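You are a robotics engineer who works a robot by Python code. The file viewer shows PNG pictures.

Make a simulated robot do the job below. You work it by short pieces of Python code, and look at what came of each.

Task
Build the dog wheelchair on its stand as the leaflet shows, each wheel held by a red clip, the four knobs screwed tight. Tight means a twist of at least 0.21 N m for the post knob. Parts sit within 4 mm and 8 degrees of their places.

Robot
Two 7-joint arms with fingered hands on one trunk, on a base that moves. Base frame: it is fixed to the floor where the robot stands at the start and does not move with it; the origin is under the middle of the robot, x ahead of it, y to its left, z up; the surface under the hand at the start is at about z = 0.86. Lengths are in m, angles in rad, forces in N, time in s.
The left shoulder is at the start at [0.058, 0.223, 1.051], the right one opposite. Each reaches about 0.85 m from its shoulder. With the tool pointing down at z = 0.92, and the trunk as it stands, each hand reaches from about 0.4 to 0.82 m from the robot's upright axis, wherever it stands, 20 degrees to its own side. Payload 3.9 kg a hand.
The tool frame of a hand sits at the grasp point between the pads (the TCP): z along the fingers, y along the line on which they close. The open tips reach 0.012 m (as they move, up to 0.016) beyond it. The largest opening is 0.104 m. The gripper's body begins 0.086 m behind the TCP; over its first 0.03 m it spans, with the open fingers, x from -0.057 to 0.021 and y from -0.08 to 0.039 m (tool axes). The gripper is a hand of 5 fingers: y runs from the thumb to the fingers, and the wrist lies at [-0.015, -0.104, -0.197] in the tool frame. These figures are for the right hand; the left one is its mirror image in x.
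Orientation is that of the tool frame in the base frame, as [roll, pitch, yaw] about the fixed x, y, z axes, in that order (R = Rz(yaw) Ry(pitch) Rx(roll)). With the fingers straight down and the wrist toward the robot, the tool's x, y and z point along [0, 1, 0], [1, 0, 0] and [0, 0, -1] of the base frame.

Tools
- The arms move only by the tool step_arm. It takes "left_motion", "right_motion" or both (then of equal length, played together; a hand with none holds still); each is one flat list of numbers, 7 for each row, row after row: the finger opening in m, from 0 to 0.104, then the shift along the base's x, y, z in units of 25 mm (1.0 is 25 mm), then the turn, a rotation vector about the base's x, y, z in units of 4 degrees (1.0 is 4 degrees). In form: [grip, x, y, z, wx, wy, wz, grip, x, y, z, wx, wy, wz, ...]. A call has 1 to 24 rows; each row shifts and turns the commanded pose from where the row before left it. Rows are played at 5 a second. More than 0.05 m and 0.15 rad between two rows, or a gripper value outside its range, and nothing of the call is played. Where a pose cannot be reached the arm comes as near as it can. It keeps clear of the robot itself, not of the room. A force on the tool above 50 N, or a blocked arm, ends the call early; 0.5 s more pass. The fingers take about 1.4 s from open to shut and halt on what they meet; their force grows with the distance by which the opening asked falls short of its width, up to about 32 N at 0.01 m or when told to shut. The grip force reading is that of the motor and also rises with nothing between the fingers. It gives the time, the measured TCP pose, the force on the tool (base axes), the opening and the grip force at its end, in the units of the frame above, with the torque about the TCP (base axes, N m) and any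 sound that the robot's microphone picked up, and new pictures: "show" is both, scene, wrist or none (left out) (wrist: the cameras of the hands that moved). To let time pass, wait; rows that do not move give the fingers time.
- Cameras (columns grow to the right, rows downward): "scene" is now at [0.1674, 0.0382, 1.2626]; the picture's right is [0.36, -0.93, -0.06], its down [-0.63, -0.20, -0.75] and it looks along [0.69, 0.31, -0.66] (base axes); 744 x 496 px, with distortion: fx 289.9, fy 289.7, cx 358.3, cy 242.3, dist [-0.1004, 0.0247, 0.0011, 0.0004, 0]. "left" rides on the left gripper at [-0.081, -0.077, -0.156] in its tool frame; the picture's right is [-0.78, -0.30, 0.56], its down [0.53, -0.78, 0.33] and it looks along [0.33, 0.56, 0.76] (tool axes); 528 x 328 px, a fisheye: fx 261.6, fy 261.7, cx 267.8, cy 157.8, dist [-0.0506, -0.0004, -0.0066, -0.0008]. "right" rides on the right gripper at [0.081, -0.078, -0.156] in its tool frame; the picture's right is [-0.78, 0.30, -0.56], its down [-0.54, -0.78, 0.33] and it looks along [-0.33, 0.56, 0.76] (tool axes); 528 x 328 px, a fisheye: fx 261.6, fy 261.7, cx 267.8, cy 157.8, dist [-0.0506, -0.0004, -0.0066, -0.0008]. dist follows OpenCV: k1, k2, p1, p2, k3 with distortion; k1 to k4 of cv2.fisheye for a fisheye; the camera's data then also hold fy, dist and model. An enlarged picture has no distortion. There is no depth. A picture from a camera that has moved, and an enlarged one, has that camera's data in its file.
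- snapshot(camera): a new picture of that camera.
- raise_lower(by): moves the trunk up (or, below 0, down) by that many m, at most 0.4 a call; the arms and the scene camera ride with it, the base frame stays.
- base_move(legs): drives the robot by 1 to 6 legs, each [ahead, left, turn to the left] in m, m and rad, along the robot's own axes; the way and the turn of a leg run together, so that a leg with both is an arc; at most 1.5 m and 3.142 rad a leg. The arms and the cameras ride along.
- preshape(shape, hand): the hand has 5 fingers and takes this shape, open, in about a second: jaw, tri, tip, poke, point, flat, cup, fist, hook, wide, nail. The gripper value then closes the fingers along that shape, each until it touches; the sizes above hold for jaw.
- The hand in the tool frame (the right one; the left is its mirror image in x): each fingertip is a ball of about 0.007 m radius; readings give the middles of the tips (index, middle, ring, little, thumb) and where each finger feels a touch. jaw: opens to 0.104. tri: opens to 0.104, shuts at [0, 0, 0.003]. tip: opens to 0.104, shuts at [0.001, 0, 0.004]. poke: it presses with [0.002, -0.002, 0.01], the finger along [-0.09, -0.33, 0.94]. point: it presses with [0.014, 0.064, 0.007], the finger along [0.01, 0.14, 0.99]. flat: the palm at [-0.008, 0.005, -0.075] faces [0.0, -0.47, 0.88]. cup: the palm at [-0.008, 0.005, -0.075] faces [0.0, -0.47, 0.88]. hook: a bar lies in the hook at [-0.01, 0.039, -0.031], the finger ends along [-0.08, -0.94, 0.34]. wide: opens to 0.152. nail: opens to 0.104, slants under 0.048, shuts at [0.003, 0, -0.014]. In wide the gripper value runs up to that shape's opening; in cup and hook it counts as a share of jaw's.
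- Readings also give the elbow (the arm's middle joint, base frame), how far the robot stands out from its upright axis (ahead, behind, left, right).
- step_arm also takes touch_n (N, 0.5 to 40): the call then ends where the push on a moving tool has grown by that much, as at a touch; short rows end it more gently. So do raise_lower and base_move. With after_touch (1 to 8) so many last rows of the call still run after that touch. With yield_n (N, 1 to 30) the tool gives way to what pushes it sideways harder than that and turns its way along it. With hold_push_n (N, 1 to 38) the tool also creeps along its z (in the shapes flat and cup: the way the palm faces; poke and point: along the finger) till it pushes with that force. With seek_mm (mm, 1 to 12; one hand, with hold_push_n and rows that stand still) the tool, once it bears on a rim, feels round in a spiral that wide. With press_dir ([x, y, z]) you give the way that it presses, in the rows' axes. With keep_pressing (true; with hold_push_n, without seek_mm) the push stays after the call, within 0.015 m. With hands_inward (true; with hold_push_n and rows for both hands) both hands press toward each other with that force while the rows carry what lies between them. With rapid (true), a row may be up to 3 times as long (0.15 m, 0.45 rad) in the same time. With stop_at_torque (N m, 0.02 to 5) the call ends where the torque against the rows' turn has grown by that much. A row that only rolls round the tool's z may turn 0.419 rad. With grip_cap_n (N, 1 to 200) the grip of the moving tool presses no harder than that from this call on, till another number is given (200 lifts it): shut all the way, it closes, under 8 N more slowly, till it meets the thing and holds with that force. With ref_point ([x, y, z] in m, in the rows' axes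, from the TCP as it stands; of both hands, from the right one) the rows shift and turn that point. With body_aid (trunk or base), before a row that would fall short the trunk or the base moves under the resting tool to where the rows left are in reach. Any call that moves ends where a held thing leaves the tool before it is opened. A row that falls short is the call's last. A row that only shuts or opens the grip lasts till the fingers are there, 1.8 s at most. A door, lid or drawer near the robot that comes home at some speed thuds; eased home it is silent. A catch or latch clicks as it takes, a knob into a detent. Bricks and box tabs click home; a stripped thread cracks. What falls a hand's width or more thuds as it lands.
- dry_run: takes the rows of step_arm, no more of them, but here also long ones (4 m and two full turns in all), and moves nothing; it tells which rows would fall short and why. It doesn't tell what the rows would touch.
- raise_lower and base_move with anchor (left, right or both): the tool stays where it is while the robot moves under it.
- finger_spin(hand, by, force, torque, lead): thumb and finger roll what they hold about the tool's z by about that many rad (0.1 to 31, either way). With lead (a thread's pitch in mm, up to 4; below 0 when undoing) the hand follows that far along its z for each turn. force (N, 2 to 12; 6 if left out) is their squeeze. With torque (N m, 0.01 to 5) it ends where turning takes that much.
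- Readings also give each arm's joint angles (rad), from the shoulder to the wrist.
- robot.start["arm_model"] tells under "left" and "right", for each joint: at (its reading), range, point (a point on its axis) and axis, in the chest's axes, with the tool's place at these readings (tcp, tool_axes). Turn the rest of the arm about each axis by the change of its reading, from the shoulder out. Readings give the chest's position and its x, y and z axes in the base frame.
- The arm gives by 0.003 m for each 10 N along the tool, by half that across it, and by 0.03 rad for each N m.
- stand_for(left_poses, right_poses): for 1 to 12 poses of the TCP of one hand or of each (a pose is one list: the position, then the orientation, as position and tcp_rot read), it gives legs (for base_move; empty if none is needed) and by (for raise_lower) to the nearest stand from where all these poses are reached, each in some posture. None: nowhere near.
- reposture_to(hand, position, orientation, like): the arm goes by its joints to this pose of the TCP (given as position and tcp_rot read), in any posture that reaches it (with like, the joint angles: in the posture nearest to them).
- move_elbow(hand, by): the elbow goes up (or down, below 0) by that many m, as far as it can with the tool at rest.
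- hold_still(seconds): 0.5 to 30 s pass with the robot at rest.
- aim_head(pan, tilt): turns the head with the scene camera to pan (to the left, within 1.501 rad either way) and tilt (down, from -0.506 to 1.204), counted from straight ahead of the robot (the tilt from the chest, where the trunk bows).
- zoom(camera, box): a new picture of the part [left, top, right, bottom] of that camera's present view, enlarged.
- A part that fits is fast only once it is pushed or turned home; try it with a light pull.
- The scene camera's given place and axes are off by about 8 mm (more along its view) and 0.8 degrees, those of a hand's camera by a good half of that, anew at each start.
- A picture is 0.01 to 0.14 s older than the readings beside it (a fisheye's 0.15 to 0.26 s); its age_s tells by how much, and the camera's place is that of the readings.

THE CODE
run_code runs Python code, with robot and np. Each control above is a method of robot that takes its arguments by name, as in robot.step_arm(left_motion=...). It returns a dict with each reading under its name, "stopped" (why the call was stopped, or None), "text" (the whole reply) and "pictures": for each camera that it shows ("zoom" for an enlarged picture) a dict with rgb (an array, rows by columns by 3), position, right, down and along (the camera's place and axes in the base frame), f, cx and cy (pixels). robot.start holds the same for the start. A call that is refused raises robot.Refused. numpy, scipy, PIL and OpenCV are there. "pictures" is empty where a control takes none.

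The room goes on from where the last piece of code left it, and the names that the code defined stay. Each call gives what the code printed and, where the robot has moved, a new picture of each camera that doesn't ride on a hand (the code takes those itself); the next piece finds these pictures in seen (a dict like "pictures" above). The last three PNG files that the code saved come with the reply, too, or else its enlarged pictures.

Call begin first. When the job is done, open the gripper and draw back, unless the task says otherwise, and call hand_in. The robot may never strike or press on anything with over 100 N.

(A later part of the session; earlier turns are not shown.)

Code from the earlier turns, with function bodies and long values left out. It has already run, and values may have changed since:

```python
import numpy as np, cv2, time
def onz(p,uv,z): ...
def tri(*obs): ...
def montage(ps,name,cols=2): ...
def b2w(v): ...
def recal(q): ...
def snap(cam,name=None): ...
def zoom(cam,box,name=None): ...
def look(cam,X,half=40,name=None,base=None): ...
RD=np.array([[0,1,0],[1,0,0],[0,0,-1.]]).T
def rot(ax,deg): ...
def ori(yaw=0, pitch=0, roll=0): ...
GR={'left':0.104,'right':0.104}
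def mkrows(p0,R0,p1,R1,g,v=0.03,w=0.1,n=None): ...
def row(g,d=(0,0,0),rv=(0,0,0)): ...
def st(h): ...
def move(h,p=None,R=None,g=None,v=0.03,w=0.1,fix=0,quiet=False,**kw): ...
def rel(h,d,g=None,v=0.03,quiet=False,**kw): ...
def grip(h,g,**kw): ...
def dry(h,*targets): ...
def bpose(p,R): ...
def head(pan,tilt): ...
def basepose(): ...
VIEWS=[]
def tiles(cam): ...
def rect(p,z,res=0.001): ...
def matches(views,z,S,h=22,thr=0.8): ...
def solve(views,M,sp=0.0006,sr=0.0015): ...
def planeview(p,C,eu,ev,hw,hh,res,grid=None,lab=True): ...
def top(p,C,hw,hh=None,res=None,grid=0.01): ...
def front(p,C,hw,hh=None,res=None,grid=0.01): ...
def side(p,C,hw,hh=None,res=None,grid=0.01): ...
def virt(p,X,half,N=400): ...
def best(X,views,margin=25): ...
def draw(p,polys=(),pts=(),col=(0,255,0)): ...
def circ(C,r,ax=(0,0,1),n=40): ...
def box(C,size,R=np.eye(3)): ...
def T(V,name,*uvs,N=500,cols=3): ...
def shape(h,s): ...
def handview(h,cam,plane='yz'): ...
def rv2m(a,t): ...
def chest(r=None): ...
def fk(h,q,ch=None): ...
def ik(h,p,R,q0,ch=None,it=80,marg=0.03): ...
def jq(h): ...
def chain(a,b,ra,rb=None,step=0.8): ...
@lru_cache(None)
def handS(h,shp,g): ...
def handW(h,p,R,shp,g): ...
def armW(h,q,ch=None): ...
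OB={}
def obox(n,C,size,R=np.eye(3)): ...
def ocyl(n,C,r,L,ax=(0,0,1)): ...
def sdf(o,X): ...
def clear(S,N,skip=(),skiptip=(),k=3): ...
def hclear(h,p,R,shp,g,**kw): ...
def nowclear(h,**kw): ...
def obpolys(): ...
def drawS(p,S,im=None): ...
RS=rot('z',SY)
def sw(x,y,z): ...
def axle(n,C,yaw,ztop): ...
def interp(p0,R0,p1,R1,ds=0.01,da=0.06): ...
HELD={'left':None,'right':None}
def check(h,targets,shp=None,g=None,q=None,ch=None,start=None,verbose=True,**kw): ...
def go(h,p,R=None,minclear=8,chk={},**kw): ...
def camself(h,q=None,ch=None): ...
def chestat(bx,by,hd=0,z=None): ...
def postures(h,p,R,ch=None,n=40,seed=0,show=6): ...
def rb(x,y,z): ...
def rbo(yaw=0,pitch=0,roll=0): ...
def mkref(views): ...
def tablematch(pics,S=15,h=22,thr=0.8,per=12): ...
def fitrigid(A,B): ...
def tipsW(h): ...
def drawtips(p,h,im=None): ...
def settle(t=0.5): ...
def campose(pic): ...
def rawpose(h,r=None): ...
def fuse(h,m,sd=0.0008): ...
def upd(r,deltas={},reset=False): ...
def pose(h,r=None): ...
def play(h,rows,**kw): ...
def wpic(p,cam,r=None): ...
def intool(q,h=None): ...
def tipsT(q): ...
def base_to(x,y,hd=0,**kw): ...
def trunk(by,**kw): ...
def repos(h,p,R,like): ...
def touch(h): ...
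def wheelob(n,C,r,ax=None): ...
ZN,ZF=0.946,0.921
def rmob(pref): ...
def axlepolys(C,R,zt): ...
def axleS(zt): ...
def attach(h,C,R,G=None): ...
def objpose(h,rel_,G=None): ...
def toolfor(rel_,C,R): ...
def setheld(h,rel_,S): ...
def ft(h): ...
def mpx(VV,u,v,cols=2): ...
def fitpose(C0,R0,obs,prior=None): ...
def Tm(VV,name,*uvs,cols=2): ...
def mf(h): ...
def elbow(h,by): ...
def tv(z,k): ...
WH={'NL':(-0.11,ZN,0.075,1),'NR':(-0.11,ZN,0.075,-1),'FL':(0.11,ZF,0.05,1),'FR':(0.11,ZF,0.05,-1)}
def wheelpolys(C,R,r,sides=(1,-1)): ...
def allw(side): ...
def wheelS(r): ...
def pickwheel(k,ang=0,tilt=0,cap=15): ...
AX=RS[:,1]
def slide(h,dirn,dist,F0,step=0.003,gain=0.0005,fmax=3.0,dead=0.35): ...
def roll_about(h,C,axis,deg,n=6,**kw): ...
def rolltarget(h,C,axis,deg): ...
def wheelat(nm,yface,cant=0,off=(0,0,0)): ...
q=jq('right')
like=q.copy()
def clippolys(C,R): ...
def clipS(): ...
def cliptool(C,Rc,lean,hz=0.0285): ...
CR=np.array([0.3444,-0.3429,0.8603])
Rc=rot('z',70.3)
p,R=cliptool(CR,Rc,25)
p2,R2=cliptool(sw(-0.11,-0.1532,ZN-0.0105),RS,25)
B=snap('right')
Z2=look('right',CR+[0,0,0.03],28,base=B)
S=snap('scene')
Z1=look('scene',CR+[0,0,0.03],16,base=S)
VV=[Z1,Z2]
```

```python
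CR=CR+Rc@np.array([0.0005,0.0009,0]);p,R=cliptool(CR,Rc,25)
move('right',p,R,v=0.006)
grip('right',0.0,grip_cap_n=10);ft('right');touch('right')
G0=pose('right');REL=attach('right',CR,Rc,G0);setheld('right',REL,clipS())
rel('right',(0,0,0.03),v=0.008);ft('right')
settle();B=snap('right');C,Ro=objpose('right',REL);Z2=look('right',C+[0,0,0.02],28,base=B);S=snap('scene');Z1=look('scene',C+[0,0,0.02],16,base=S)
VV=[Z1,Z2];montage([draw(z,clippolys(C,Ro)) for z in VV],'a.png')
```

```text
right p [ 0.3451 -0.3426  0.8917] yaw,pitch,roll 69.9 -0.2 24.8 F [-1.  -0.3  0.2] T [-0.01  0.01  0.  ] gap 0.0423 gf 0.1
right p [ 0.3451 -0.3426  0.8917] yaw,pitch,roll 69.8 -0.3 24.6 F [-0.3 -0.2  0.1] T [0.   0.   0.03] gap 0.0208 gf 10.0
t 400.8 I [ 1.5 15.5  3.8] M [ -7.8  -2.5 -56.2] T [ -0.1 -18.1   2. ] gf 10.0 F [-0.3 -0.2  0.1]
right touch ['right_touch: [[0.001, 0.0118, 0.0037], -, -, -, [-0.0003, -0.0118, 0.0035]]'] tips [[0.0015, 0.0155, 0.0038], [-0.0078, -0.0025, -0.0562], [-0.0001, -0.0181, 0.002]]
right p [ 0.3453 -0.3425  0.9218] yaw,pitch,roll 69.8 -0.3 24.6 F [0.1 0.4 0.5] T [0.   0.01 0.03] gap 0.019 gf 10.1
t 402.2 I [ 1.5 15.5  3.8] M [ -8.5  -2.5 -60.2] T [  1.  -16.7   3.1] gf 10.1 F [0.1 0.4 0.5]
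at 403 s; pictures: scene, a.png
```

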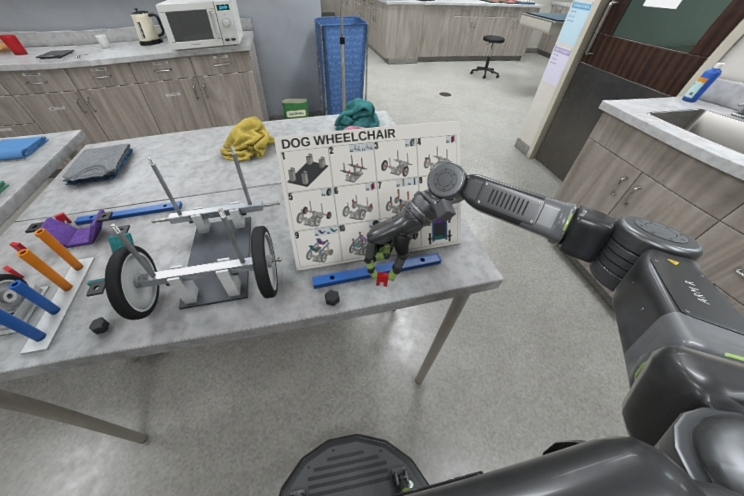

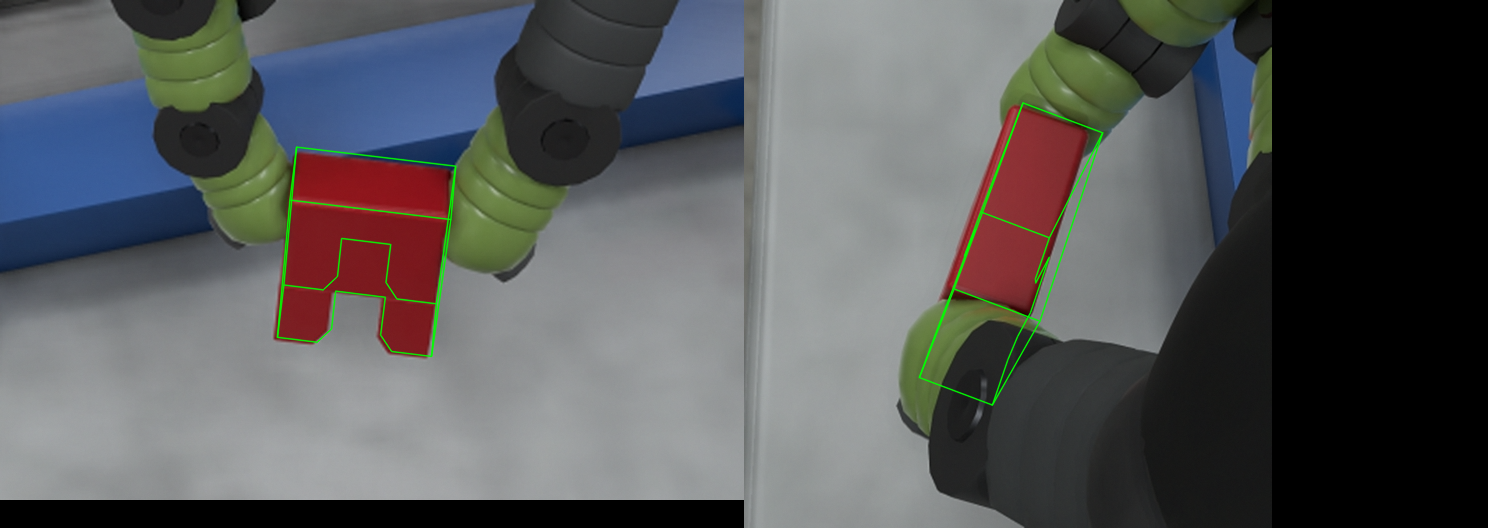

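```python
REL=attach('right',C+Ro@np.array([0,0.001,0]),Ro)
def clipat(nm,y,dz,dx=0):
    sx,z,r,s=WH[nm];return sw(sx+dx,s*y,z-0.0105+dz)
go('right',pose('right')[0]+[0,0.03,0.07],None)
base_to(-0.09,-0.08,0)
p,R=toolfor(REL,clipat('NR',0.19,0.06,-0.03),RS)
go('right',p,R)
p,R=toolfor(REL,clipat('NR',0.158,0.03),RS)
go('right',p,R,v=0.01,minclear=3)
S=head(-0.1,0.8)
def clipviews(h,C,Ro,extra=[],name='a.png',hs=18,hw=30):
    settle();B=snap(h);S=snap('scene');Z2=look(h,C+[0,0,0.008],hw,base=B);Z1=look('scene',C+[0,0,0.008],hs,base=S)
    VV=[Z1,Z2];montage(VV+[draw(z,clippolys(C,Ro)+extra) for z in VV],name);return VV
def stubpolys(nm):
    sx,z,r,s=WH[nm];return [circ(sw(sx,s*y,z),rr,AX) for y,rr in((0.1475,0.005),(0.159,0.005),(0.166,0.003))]
VV=clipviews('right',*objpose('right',REL),stubpolys('NR'))
```

```text
right p [ 0.3458 -0.3127  0.9919] yaw,pitch,roll 69.7 -0.4 24.6 F [ 0.2 -0.1 -0.6] T [-0.01  0.03  0.  ] gap 0.0185 gf 9.7
base [-0.0836 -0.0787] 0.3 None
right p [ 0.3799 -0.167   1.0267] yaw,pitch,roll 0.9 -0.1 24.8 F [-0.8  0.5 -0.6] T [-0.01 -0.01  0.03] gap 0.0188 gf 10.2
right p [ 0.4086 -0.1338  0.9972] yaw,pitch,roll 0.9 -0.1 24.8 F [-0.  -0.1 -1.2] T [-0.01 -0.02  0.01] gap 0.0188 gf 9.8
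at 413 s; pictures: scene, a.png
```

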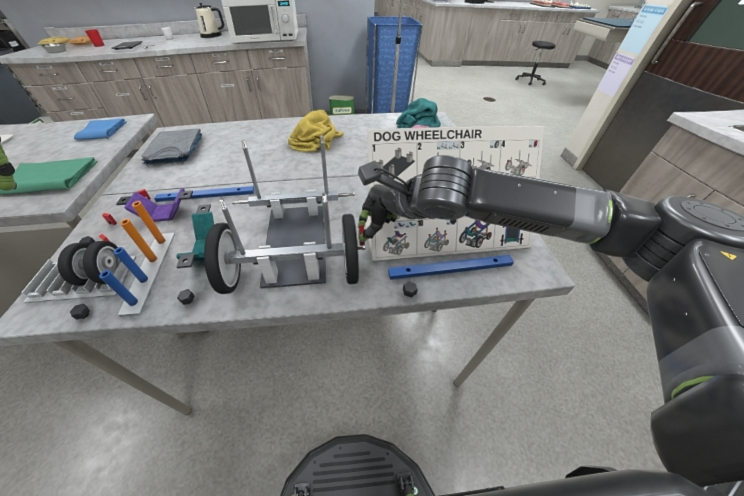

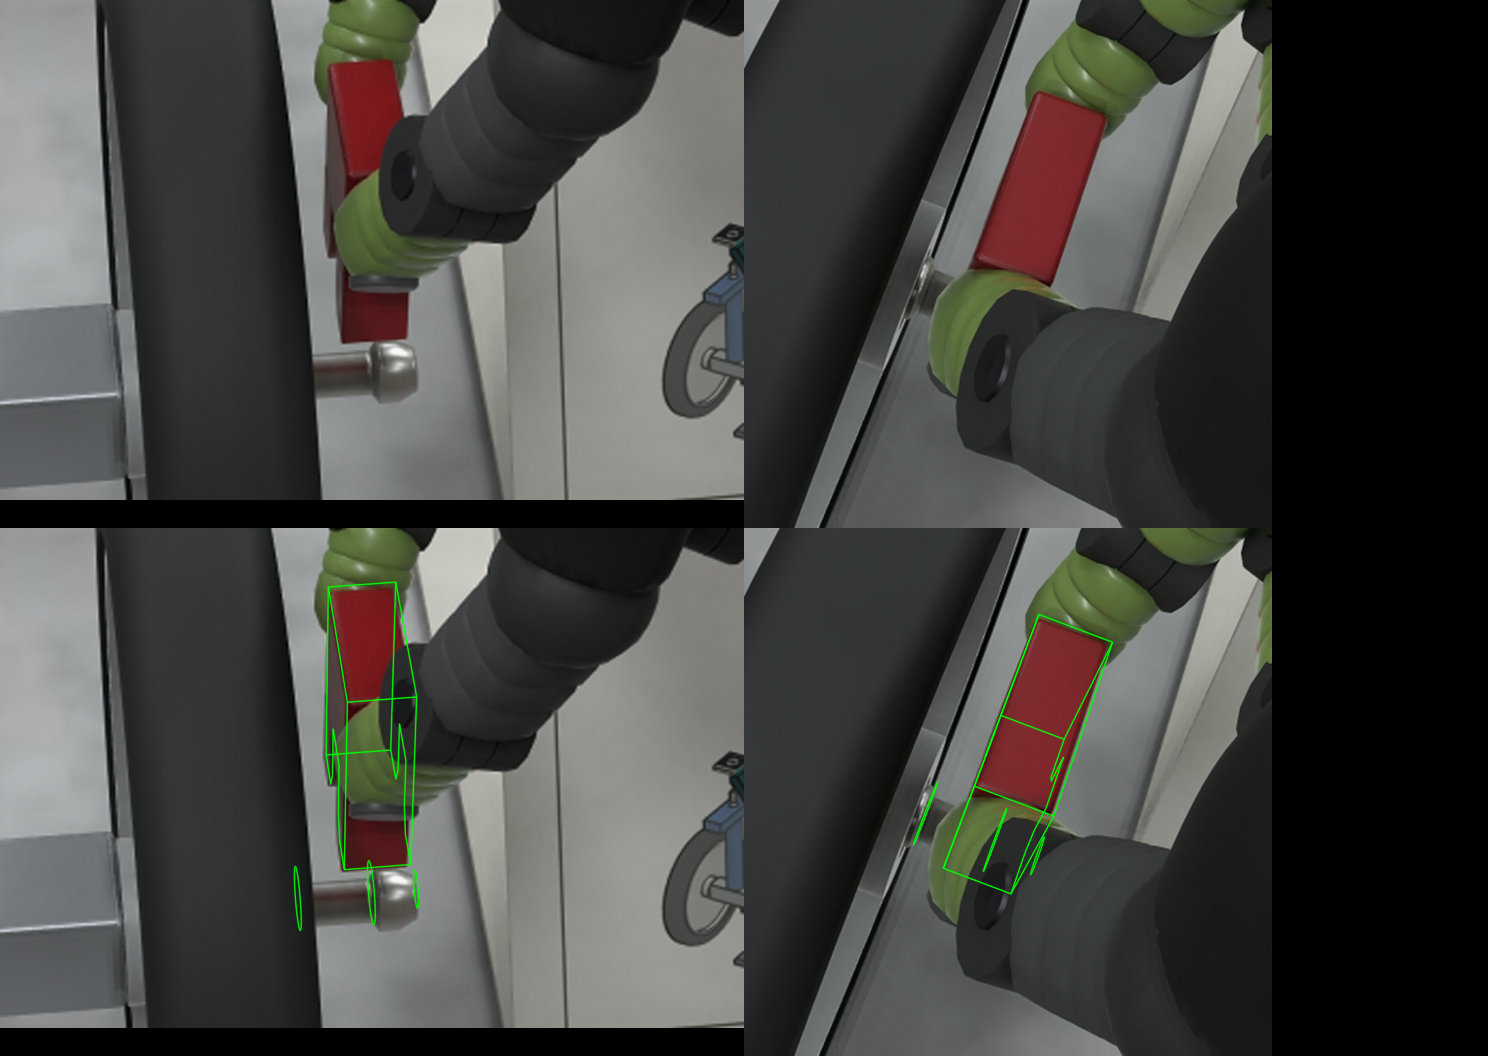

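```python
move('right',*toolfor(REL,clipat('NR',0.157,0.0185,-0.0006),RS),v=0.005,quiet=True)
move('right',*toolfor(REL,clipat('NR',0.1533,0.0185,-0.0006),RS),v=0.002)
VV=clipviews('right',*objpose('right',REL),stubpolys('NR'));print(mf('right'))
```

```text
right p [ 0.4085 -0.129   0.9853] yaw,pitch,roll 0.4 -0.7 24.6 F [-0.6  0.5  0.2] T [ 0.01  0.02 -0.01] gap 0.0188 gf 9.7
[-0.33 -0.45  0.12]
at 415 s; pictures: scene, a.png
```

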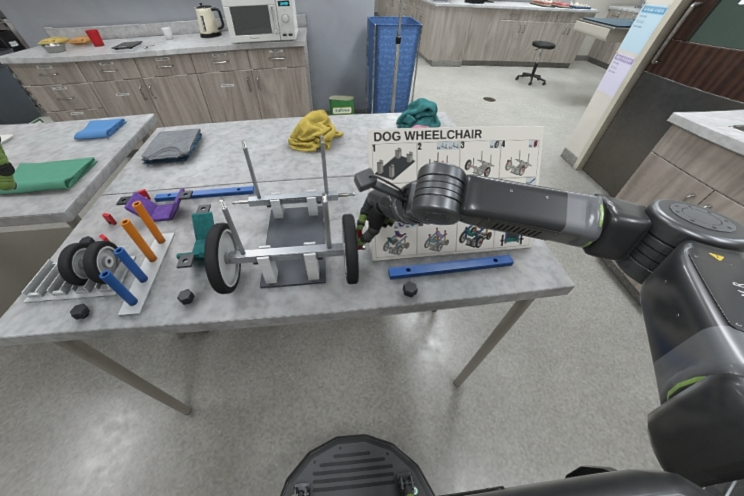

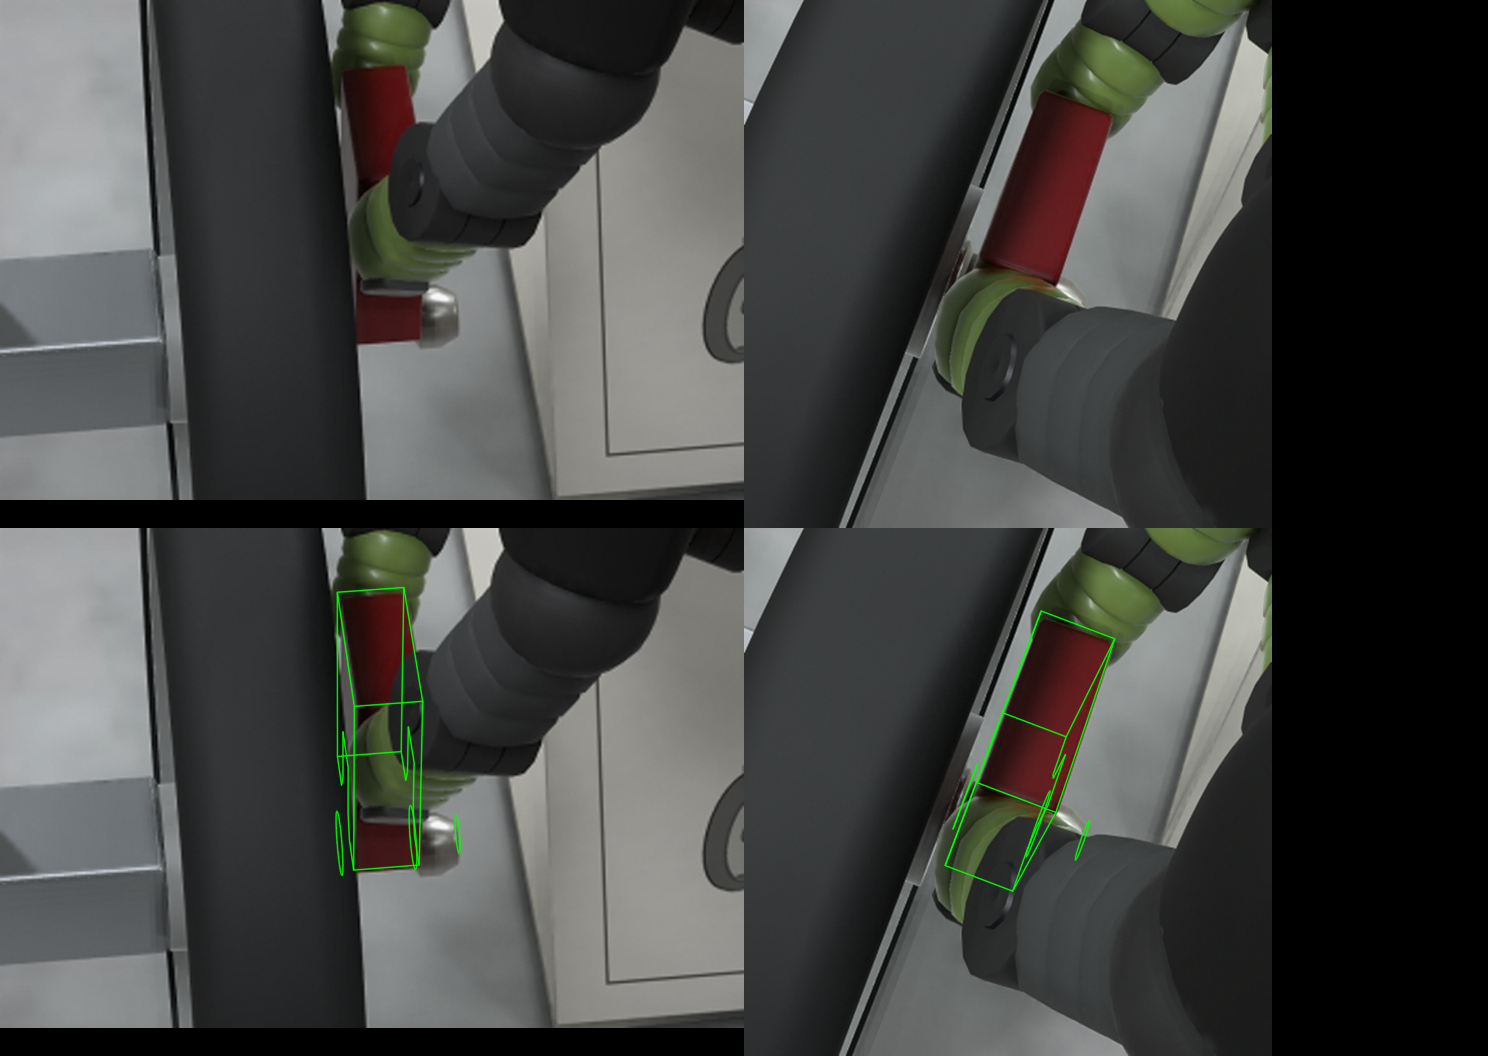

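```python
rel('right',AX*0.0005,quiet=True);settle(0.8);F0=np.zeros(3)
def press(h,dirn,n,step,fmax,F0=np.zeros(3),gain=0.0):
    dirn=np.array(dirn,float)
    for i in range(n):
        F=mf(h)-F0;lat=F-(F@dirn)*dirn;c=np.clip(np.where(np.abs(lat)>0.4,lat*gain,0),-0.001,0.001)
        r=play(h,[row(GR[h],dirn*step+c)]+[row(GR[h])]*3);F=mf(h)-F0
        print('  %.1f mm'%((i+1)*step*1000),'F',F.round(1),'z %.4f'%rawpose(h)[0][2])
        if -(F@dirn)>fmax or r['stopped']: break
press('right',(0,0,-1),11,0.002,2.5)
VV=clipviews('right',*objpose('right',REL),stubpolys('NR'));ft('right')
```

```text
2.0 mm F [-0.  -0.4 -0.1] z 0.9825
  4.0 mm F [-0.1  0.4 -0.4] z 0.9808
  6.0 mm F [ 0.   0.4 -0.2] z 0.9787
  8.0 mm F [-0.1 -0.2 -0. ] z 0.9766
  10.0 mm F [-0.3 -0.2 -0.2] z 0.9753
  12.0 mm F [ 0.1  0.6 -0.2] z 0.9745
  14.0 mm F [ 0.3 -0.2 -0. ] z 0.9713
  16.0 mm F [-0.3  0.3 -0.2] z 0.9691
  18.0 mm F [0.1 0.1 0.1] z 0.9677
  20.0 mm F [ 0.4 -0.5  1.3] z 0.9653
  > heard: snap
  22.0 mm F [ 0.2 -0.4  4.1] z 0.9663
t 427.3 I [ 0.7 16.   3.7] M [ -8.5  -2.5 -60.2] T [  0.1 -18.4   3.3] gf 9.9 F [ 0.5 -0.   4.6]
at 427 s; pictures: scene, a.png
```

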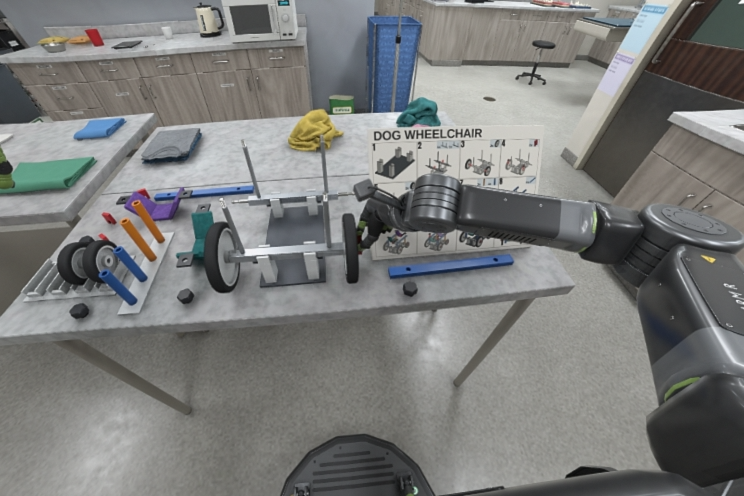

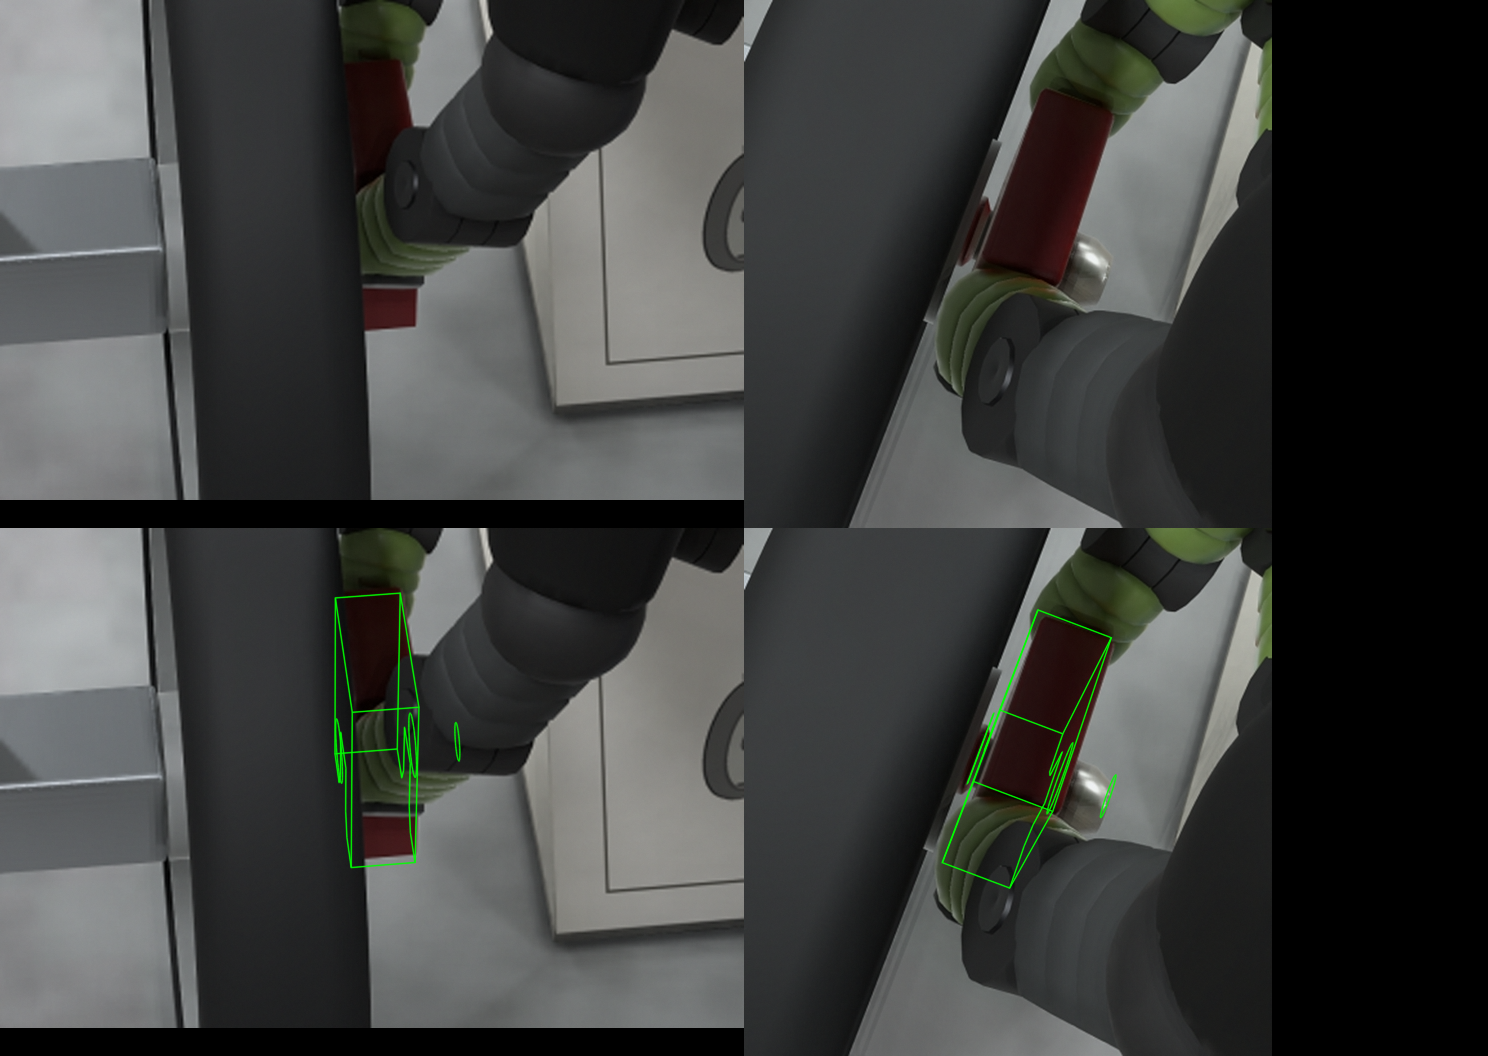

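```python
def pulltest(h,fmax=1.3,n=6):
    for i in range(n):
        play(h,[row(GR[h],(0,0,0.001))]+[row(GR[h])]*3);F=mf(h);print('  pull',i+1,F.round(1))
        if F[2]<-fmax: play(h,[row(GR[h],(0,0,-0.001))]);return True
    return False
print('holds',pulltest('right'))
grip('right',0.04);HELD['right']=None
obox('clipNR',sw(-0.11,-0.1532,ZN+0.0072),(0.024,0.01,0.0355),RS)
rel('right',-AX*0.02+[0,0,0.02],v=0.01)
go('right',(0.37,-0.2,1.08),ori(0,0,10))
settle();B=snap('right');C=clipat('NR',0.1532,0);Z2=look('right',C+[0,0,0.015],22,base=B);Z1=look('scene',C+[0,0,0.015],18)
montage([draw(z,clippolys(C,RS)) for z in(Z1,Z2)],'a.png')
```

```text
pull 1 [ 0.8 -0.6  4.3]
  pull 2 [-0.   0.1  3. ]
  pull 3 [-0.6 -0.   1.3]
  pull 4 [ 0.   0.1 -1.4]
holds True
right p [ 0.4092 -0.1286  0.9667] yaw,pitch,roll 0.5 -0.5 24.6 F [ 0.4 -0.   0. ] T [-0.01 -0.03  0.  ] gap 0.04 gf 0.0
right p [ 0.4094 -0.1484  0.9866] yaw,pitch,roll 0.5 -0.5 24.6 F [ 0.6 -0.5  0.1] T [ 0.    0.01 -0.02] gap 0.04 gf 0.2
right p [ 0.3693 -0.2005  1.0802] yaw,pitch,roll 0.1 -0.0 10.3 F [ 0.1  0.4 -0.1] T [-0.03 -0.    0.03] gap 0.04 gf 0.0
at 437 s; pictures: scene, a.png
```

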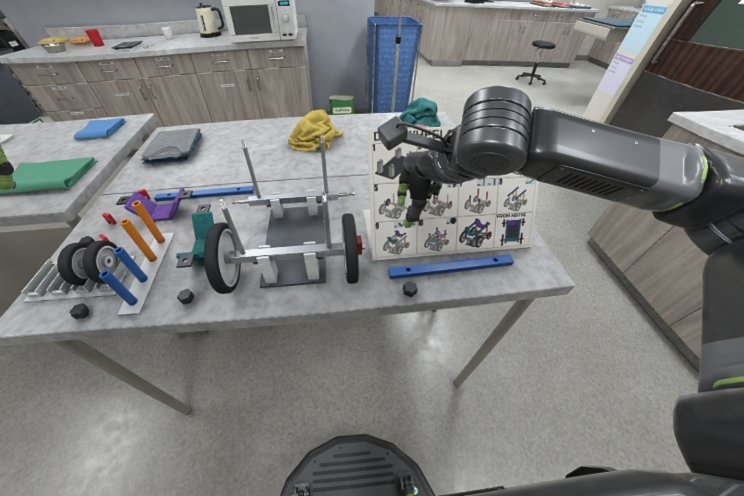

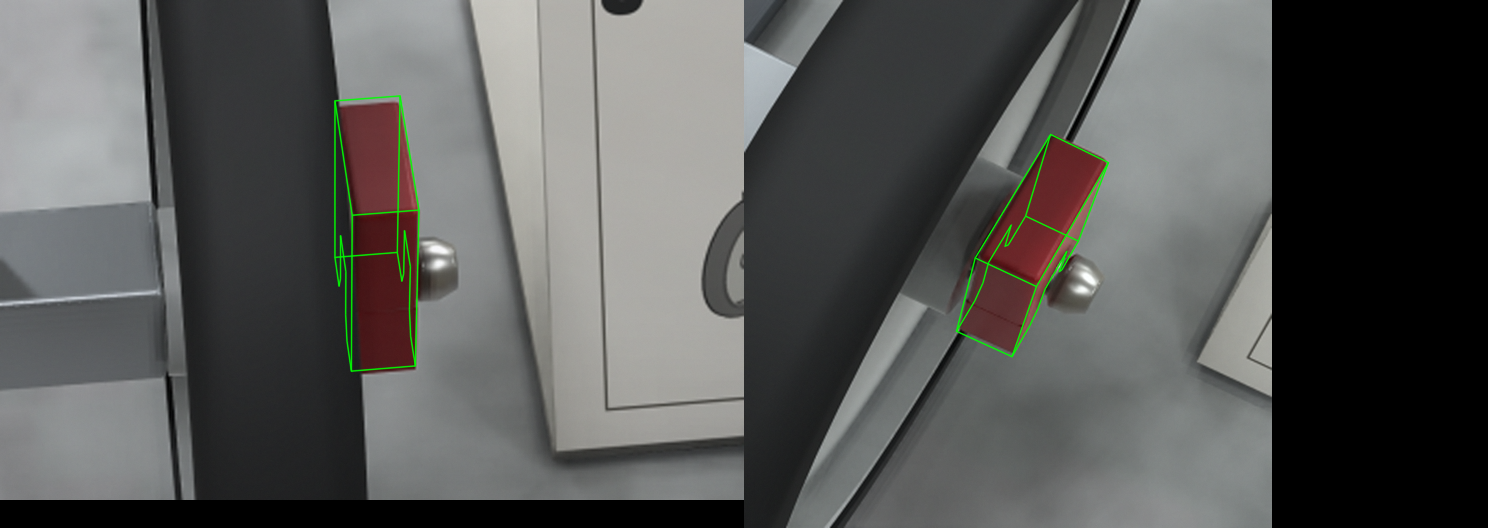

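```python
go('right',(0.3,-0.25,1.22),ori(0))
go('right',rb(0.32,-0.34,1.26),rbo(10))
base_to(0.02,0.42,0)
shape('left','tip');grip('left',0.042)
S=head(0.2,0.7)
go('left',(0.66,0.62,1.06),ori(-20))
settle();S=snap('scene');B=snap('left')
CL={'A':np.array([0.552,0.540,0.88]),'B':np.array([0.641,0.577,0.88]),'C':np.array([0.748,0.518,0.88])}
VV=[z for k,X in CL.items() for z in(look('scene',X,13,base=S),look('left',X,22,base=B))]
VV=[virt(z,X,0.035,480) for z,X in zip(VV,[X for X in CL.values() for _ in(0,1)])]
VV=VV[::2]+VV[1::2]
montage(VV,'a.png',3)
```

```text
right p [ 0.3016 -0.2477  1.2173] yaw,pitch,roll -0.1 -0.0 -0.3 F [-0.1  0.1 -0.8] T [-0.01 -0.05  0.01] gap 0.04 gf 0.1
right p [ 0.2395 -0.4212  1.2623] yaw,pitch,roll 10.3 0.1 0.3 F [ 0.  -1.   0.1] T [-0.02  0.01  0.02] gap 0.04 gf 0.2
base [0.0218 0.4215] 0.1 None
left p [0.3463 0.787  1.2496] yaw,pitch,roll -20.1 0.4 -0.2 F [-1.  -0.8 -0.4] T [-0.    0.02  0.04] gap 0.0418 gf 0.0
left p [0.6617 0.6208 1.0616] yaw,pitch,roll -19.7 -0.1 -0.1 F [ 0.1 -0.   0.6] T [ 0.02 -0.01  0.  ] gap 0.0418 gf 0.1
at 453 s; pictures: scene, a.png
```

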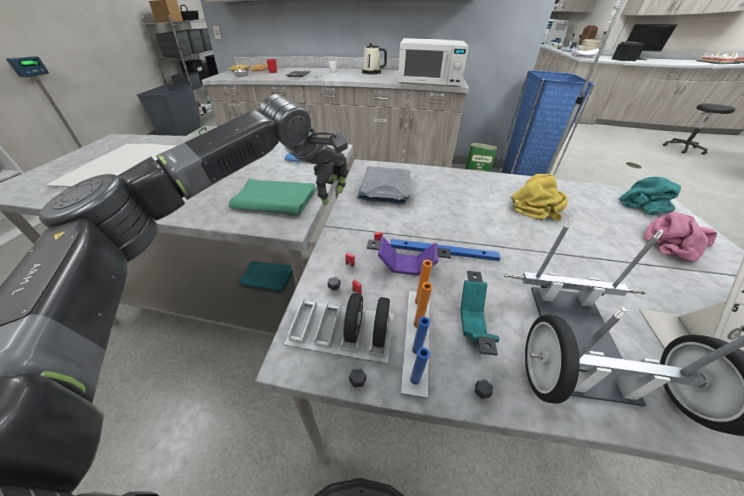

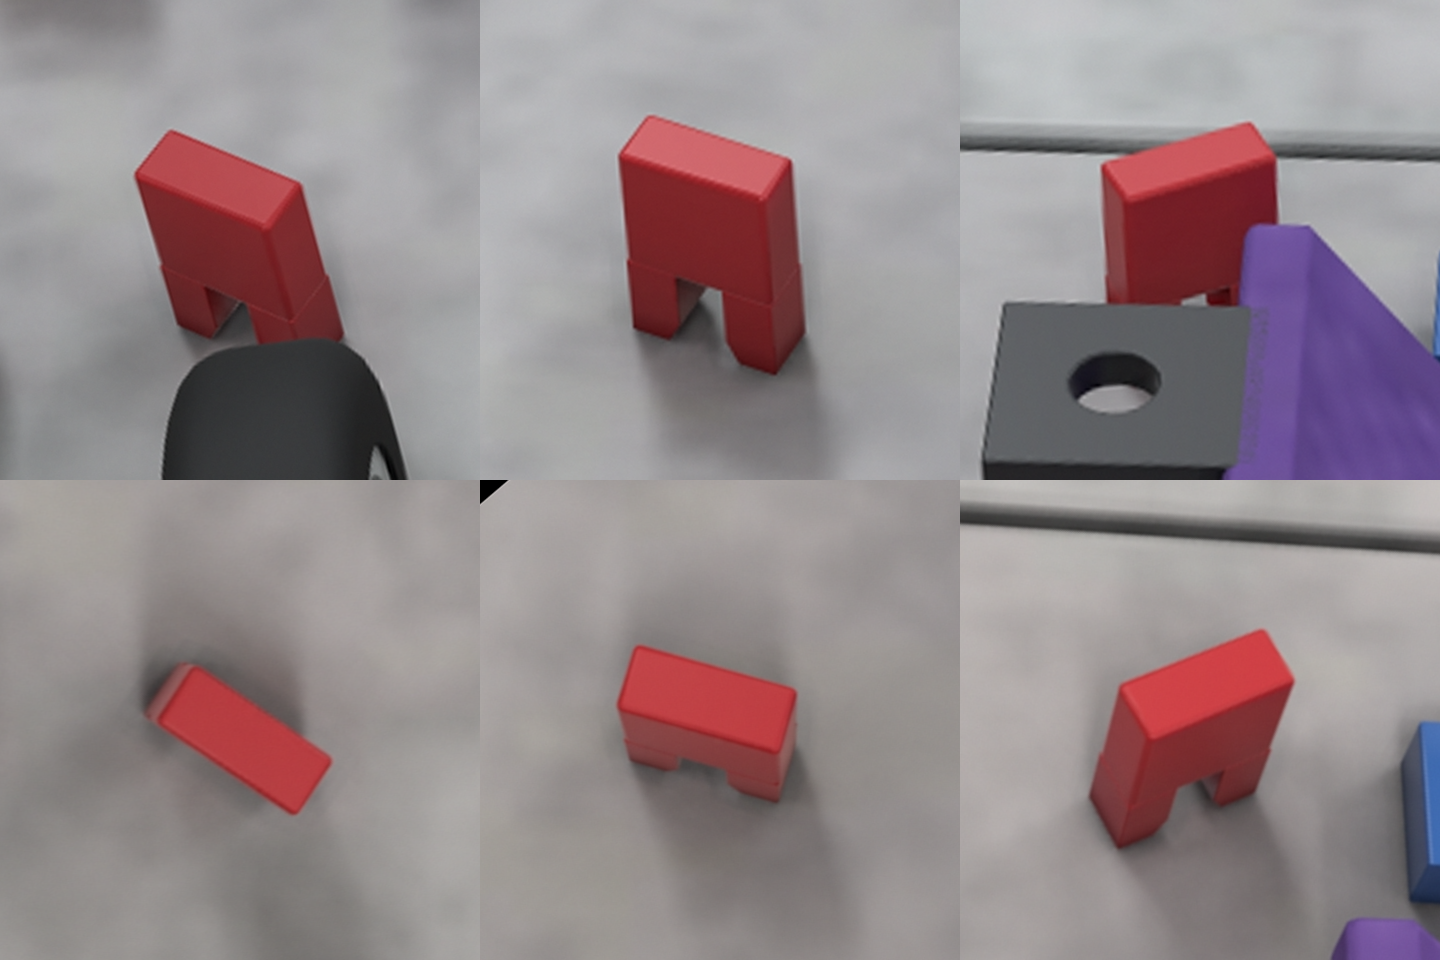

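```python
pts={'A':[((134,175),(157,721)),((170,128),(195,663)),((302,183),(334,761)),((268,230),(296,816))],
'B':[((618,156),(617,707)),((650,114),(638,645)),((793,159),(798,688)),((762,202),(779,753))],
'C':[((1125,202),(1148,742)),((1100,163),(1118,685)),((1251,120),(1264,628)),((1277,157),(1295,682))]}
CP={}
for k,q in pts.items():
    P=np.array([tri(*[mpx(VV,u,v,3) for u,v in pr])[0] for pr in q]);w=P[2]+P[3]-P[0]-P[1]
    Pl=np.array([onz(*mpx(VV,*pr[1],3),0.8963) for pr in q]);wl=Pl[2]+Pl[3]-Pl[0]-Pl[1]
    ang=np.degrees(np.arctan2(wl[1],wl[0]));print(k,P.mean(0),np.degrees(np.arctan2(w[1],w[0])),Pl.mean(0),ang)
    CP[k]=(np.r_[Pl.mean(0)[:2],0.8608],ang);obox('clip'+k,np.r_[Pl.mean(0)[:2],0.8785],(0.024,0.01,0.0355),rot('z',ang))
for k,(C,ang) in CP.items():
    for a in(ang,ang+180):
        for lean in(-25,-5):
            p,R=cliptool(C,rot('z',a),lean);print(k,round(a),lean,hclear('left',p,R,'tip',0.04,skip=('clip'+k,'table')),hclear('left',p+[0,0,0.03],R,'tip',0.04,skip=('clip'+k,'table'),k=1))
```

```text
A [0.5498 0.5404 0.8967] -124.74660007522846 [0.5497 0.5406 0.8963] -124.8195153927095
B [0.6403 0.5782 0.8971] -106.0381889184333 [0.6404 0.5784 0.8963] -106.09778985369482
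C [0.7448 0.5192 0.8972] -61.9910489301848 [0.745  0.5195 0.8963] -61.97246678867611
A -125 -25 [(12, 'knobB', 'tipT'), (21, 'purple', 'curl'), (31, 'purpletabs', 'palm')] [(30, 'knobB', 'tipT')]
A -125 -5 [(12, 'knobB', 'tipT'), (25, 'whS2', 'finger'), (33, 'whS1', 'finger')] [(30, 'knobB', 'tipT')]
A 55 -25 [(0, 'whS2', 'palm'), (9, 'knobB', 'tipF'), (31, 'whS1', 'flange')] [(25, 'whS2', 'thumb')]
A 55 -5 [(11, 'knobB', 'tipF'), (26, 'whS2', 'palm'), (36, 'whS1', 'thumb')] [(30, 'knobB', 'tipF')]
B -106 -25 [(-4, 'purpletabs', 'curl'), (20, 'purple', 'curl'), (42, 'clipC', 'curl')] [(12, 'purpletabs', 'finger')]
B -106 -5 [(1, 'purpletabs', 'curl'), (26, 'purple', 'finger'), (61, 'clipA', 'finger')] [(15, 'purpletabs', 'tipF')]
B 74 -25 [(22, 'purpletabs', 'thumb'), (26, 'knobB', 'curl'), (34, 'purple', 'thumb')] [(18, 'purpletabs', 'tipT')]
B 74 -5 [(13, 'purpletabs', 'thumb'), (29, 'purple', 'thumb'), (48, 'knobB', 'curl')] [(16, 'purpletabs', 'thumb')]
C -62 -25 [(11, 'railL', 'tipF'), (43, 'purple', 'tipT'), (49, 'purpletabs', 'thumb')] [(37, 'railL', 'tipF')]
C -62 -5 [(11, 'railL', 'tipF'), (41, 'purpletabs', 'thumb'), (43, 'purple', 'tipT')] [(37, 'railL', 'tipF')]
C 118 -25 [(-14, 'purple', 'curl'), (-12, 'purpletabs', 'curl'), (11, 'railL', 'tipT')] [(14, 'purpletabs', 'curl')]
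C 118 -5 [(3, 'purple', 'curl'), (7, 'purpletabs', 'curl'), (11, 'railL', 'tipT')] [(31, 'purple', 'curl')]
at 453 s; pictures: none, as the robot has not moved
```

```python
b=VIEWS[1]['z'][3] if len(VIEWS[1]['z'])>3 else None
b2=VIEWS[2]['z'][1]
X=(0.1,0,0.15)
v1=virt(b,X,0.45,500);v2=virt(b2,X,0.45,500)
montage([top(b,(0,0,0.15),0.5,grid=0.1),top(b2,(0,0,0.15),0.5,grid=0.1),top(VIEWS[0]['base'],(0,0,0.15),0.5,grid=0.1)],'a.png',3)
for bb in[(0.12,0.35,-20),(0.12,0.3,-10),(0.1,0.45,-25)]:
    print(bb);postures('left',*cliptool(CP['C'][0],rot('z',CP['C'][1]),-25),chestat(*bb),show=2)
```

```text
(0.12, 0.35, -20)
   (163, 'table', 'fore') 25 [0.5  0.7  1.17] [ 1.47  0.86 -1.97  0.77  2.71 -1.16 -1.06]
   (163, 'table', 'fore') 25 [0.49 0.71 1.15] [ 1.32  0.88 -1.58  0.77 -0.73  1.22  2.18]
(0.12, 0.3, -10)
(0.1, 0.45, -25)
   (163, 'table', 'fore') 36 [0.51 0.76 1.16] [ 1.39  0.84 -1.74  0.83  2.51 -1.06 -0.86]
   (163, 'table', 'fore') 36 [0.5  0.76 1.13] [ 1.23  0.84 -1.36  0.83  2.21 -1.15 -0.76]
at 453 s; pictures: a.png
```

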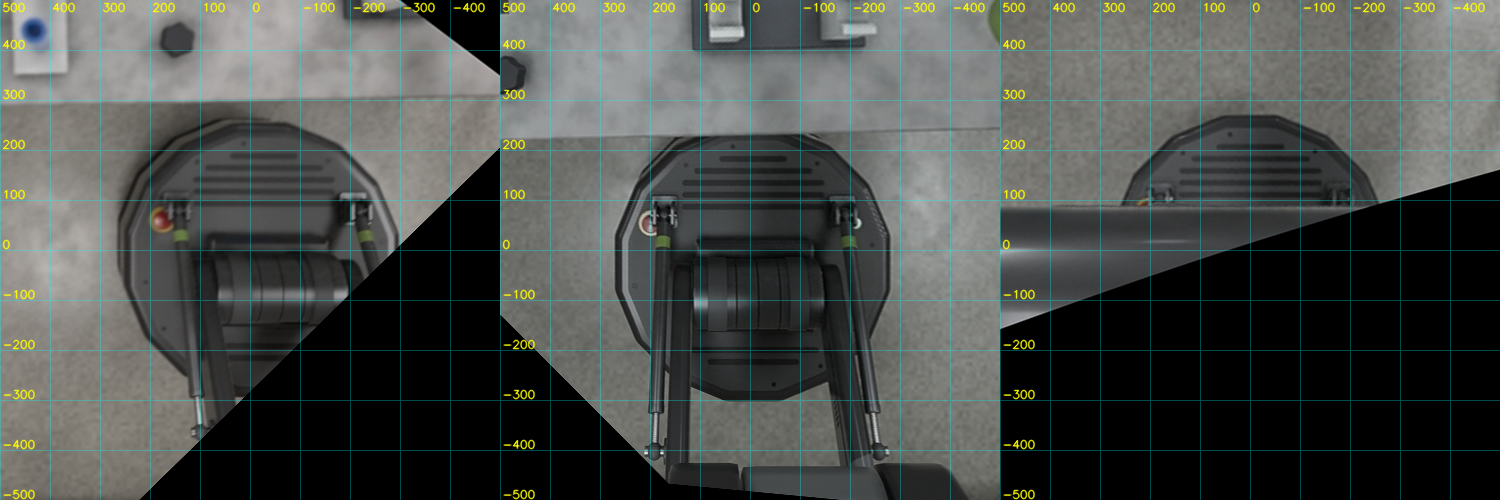

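```python
go('left',(0.58,0.62,1.12),ori(-35))
base_to(0.13,0.37,-22);st('left');st('right')
C,ang=CP['C'];Rc=rot('z',ang);p,R=cliptool(C,Rc,-25)
del OB['clipC']
go('left',p+[0,0,0.09],R);print(jq('left'))
go('left',p+[0,0,0.025],R,v=0.012)
S=head(0.55,0.75);settle();B=snap('left');Z2=look('left',C+[0,0,0.03],28,base=B);S=snap('scene');Z1=look('scene',C+[0,0,0.03],16,base=S)
VV=[Z1,Z2];montage([drawtips(z,'left',draw(z,clippolys(C,Rc))) for z in VV],'a.png')
```

```text
left p [0.5802 0.6195 1.1198] yaw,pitch,roll -35.1 0.1 0.1 F [ 0.   0.1 -0.3] T [0.01 0.02 0.  ] gap 0.0418 gf 0.0
base [0.129  0.3743] -22.1 None
left p [0.7179 0.3384 1.1192] yaw,pitch,roll -57.6 0.0 0.1 F [ 0.3 -0.6  0.3] T [-0.   -0.01 -0.02] gap 0.0418 gf 0.1
right p [ 0.297  -0.0669  1.2611] yaw,pitch,roll -12.2 0.1 0.3 F [-0.7 -0.4  0. ] T [-0.02 -0.    0.  ] gap 0.04 gf 0.1
left p [0.7467 0.5195 0.9822] yaw,pitch,roll -62.1 0.2 -25.3 F [-0.6  0.3  0.3] T [0.03 0.01 0.02] gap 0.0418 gf 0.0
[ 1.257  1.007 -1.154  1.028  2.084 -1.347 -0.641]
left p [0.7465 0.5204 0.9165] yaw,pitch,roll -62.0 -0.2 -25.0 F [ 0.7  0.  -0.4] T [-0.01 -0.02  0.02] gap 0.0418 gf 0.0
at 463 s; pictures: scene, a.png
```

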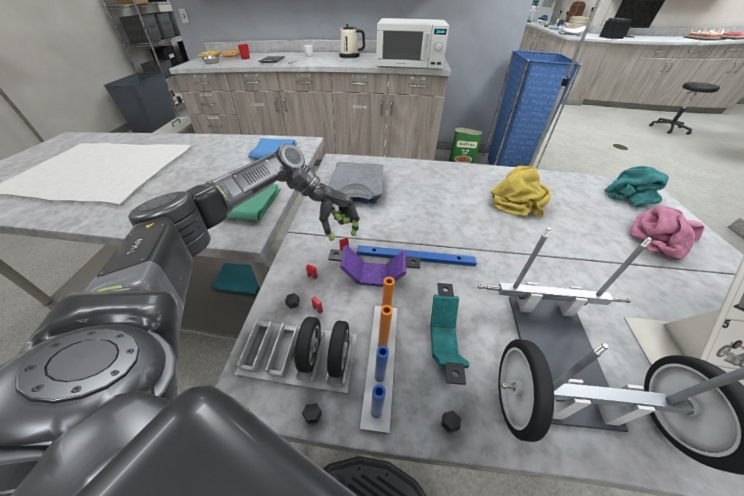

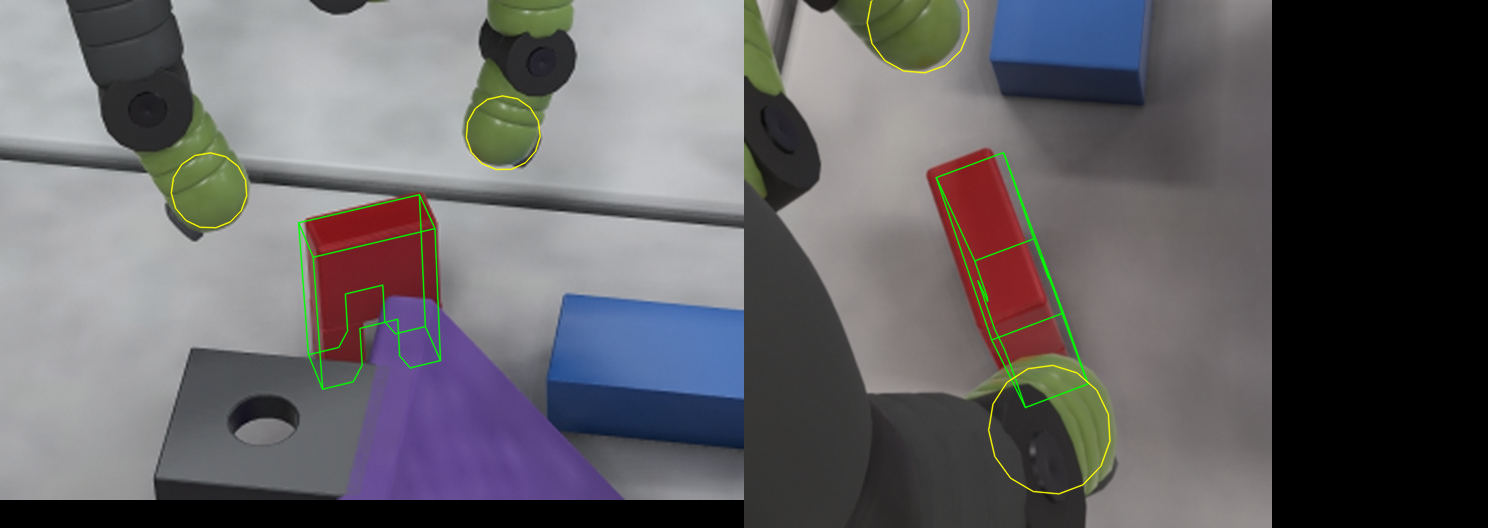

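```python
def cliptop(VV,pts,z=0.8963):
    P=np.array([onz(*mpx(VV,u,v),z) for u,v in pts]);w=P[0]+P[1]-P[2]-P[3];return np.r_[P.mean(0)[:2],z-0.0355],np.degrees(np.arctan2(w[1],w[0]))
C2,a2=cliptop(VV,[(926,172),(989,147),(1048,302),(981,326)]);print(C2-C,a2)
def pickclip(h,C,Rc,lean,hz=0.0285,cap=10):
    p,R=cliptool(C,Rc,lean,hz)
    move(h,p+[0,0,0.02],R,quiet=True)
    move(h,p,R,v=0.006)
    grip(h,0.0,grip_cap_n=cap);ft(h);touch(h)
    G0=pose(h);REL=attach(h,C,Rc,G0);setheld(h,REL,clipS())
    rel(h,(0,0,0.03),v=0.008);ft(h)
    return REL
REL=pickclip('left',C2,Rc,-25)
rel('left',(0,0,0.04),v=0.015)
VV=clipviews('left',*objpose('left',REL),hs=14)
```

```text
[ 0.0018 -0.0009  0.    ] -61.234426556336636
left p [0.7477 0.5191 0.8922] yaw,pitch,roll -61.6 0.3 -24.8 F [-0.5 -0.1  0.7] T [-0.03  0.01  0.01] gap 0.0418 gf 0.1
left p [0.7477 0.5191 0.8922] yaw,pitch,roll -61.6 0.3 -24.8 F [-0.8  0.3  1.1] T [-0.01 -0.02  0.02] gap 0.0175 gf 9.8
t 467.1 I [-0.9 16.6  4.4] M [  9.2  -4.7 -54.9] T [  0.  -18.2   3.3] gf 9.8 F [-0.8  0.3  1.1]
left touch ['left_touch: [[-0.0013, 0.0123, 0.0039], -, -, -, [0.0005, -0.012, 0.0027]]'] tips [[-0.0009, 0.0166, 0.0044], [0.0092, -0.0047, -0.0549], [0.0, -0.0182, 0.0033]]
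left p [0.7472 0.5188 0.9223] yaw,pitch,roll -61.8 0.3 -24.6 F [-0.4 -0.2  0. ] T [-0.01  0.03 -0.03] gap 0.0174 gf 10.0
t 468.3 I [-0.9 16.6  4.4] M [  9.5  -3.1 -58.2] T [  0.  -18.2   3.3] gf 10.0 F [-0.4 -0.2  0. ]
left p [0.7473 0.5187 0.9625] yaw,pitch,roll -61.6 0.3 -24.7 F [-0.   0.7 -0.5] T [-0.03 -0.01 -0.02] gap 0.0174 gf 10.0
at 470 s; pictures: scene, a.png
```

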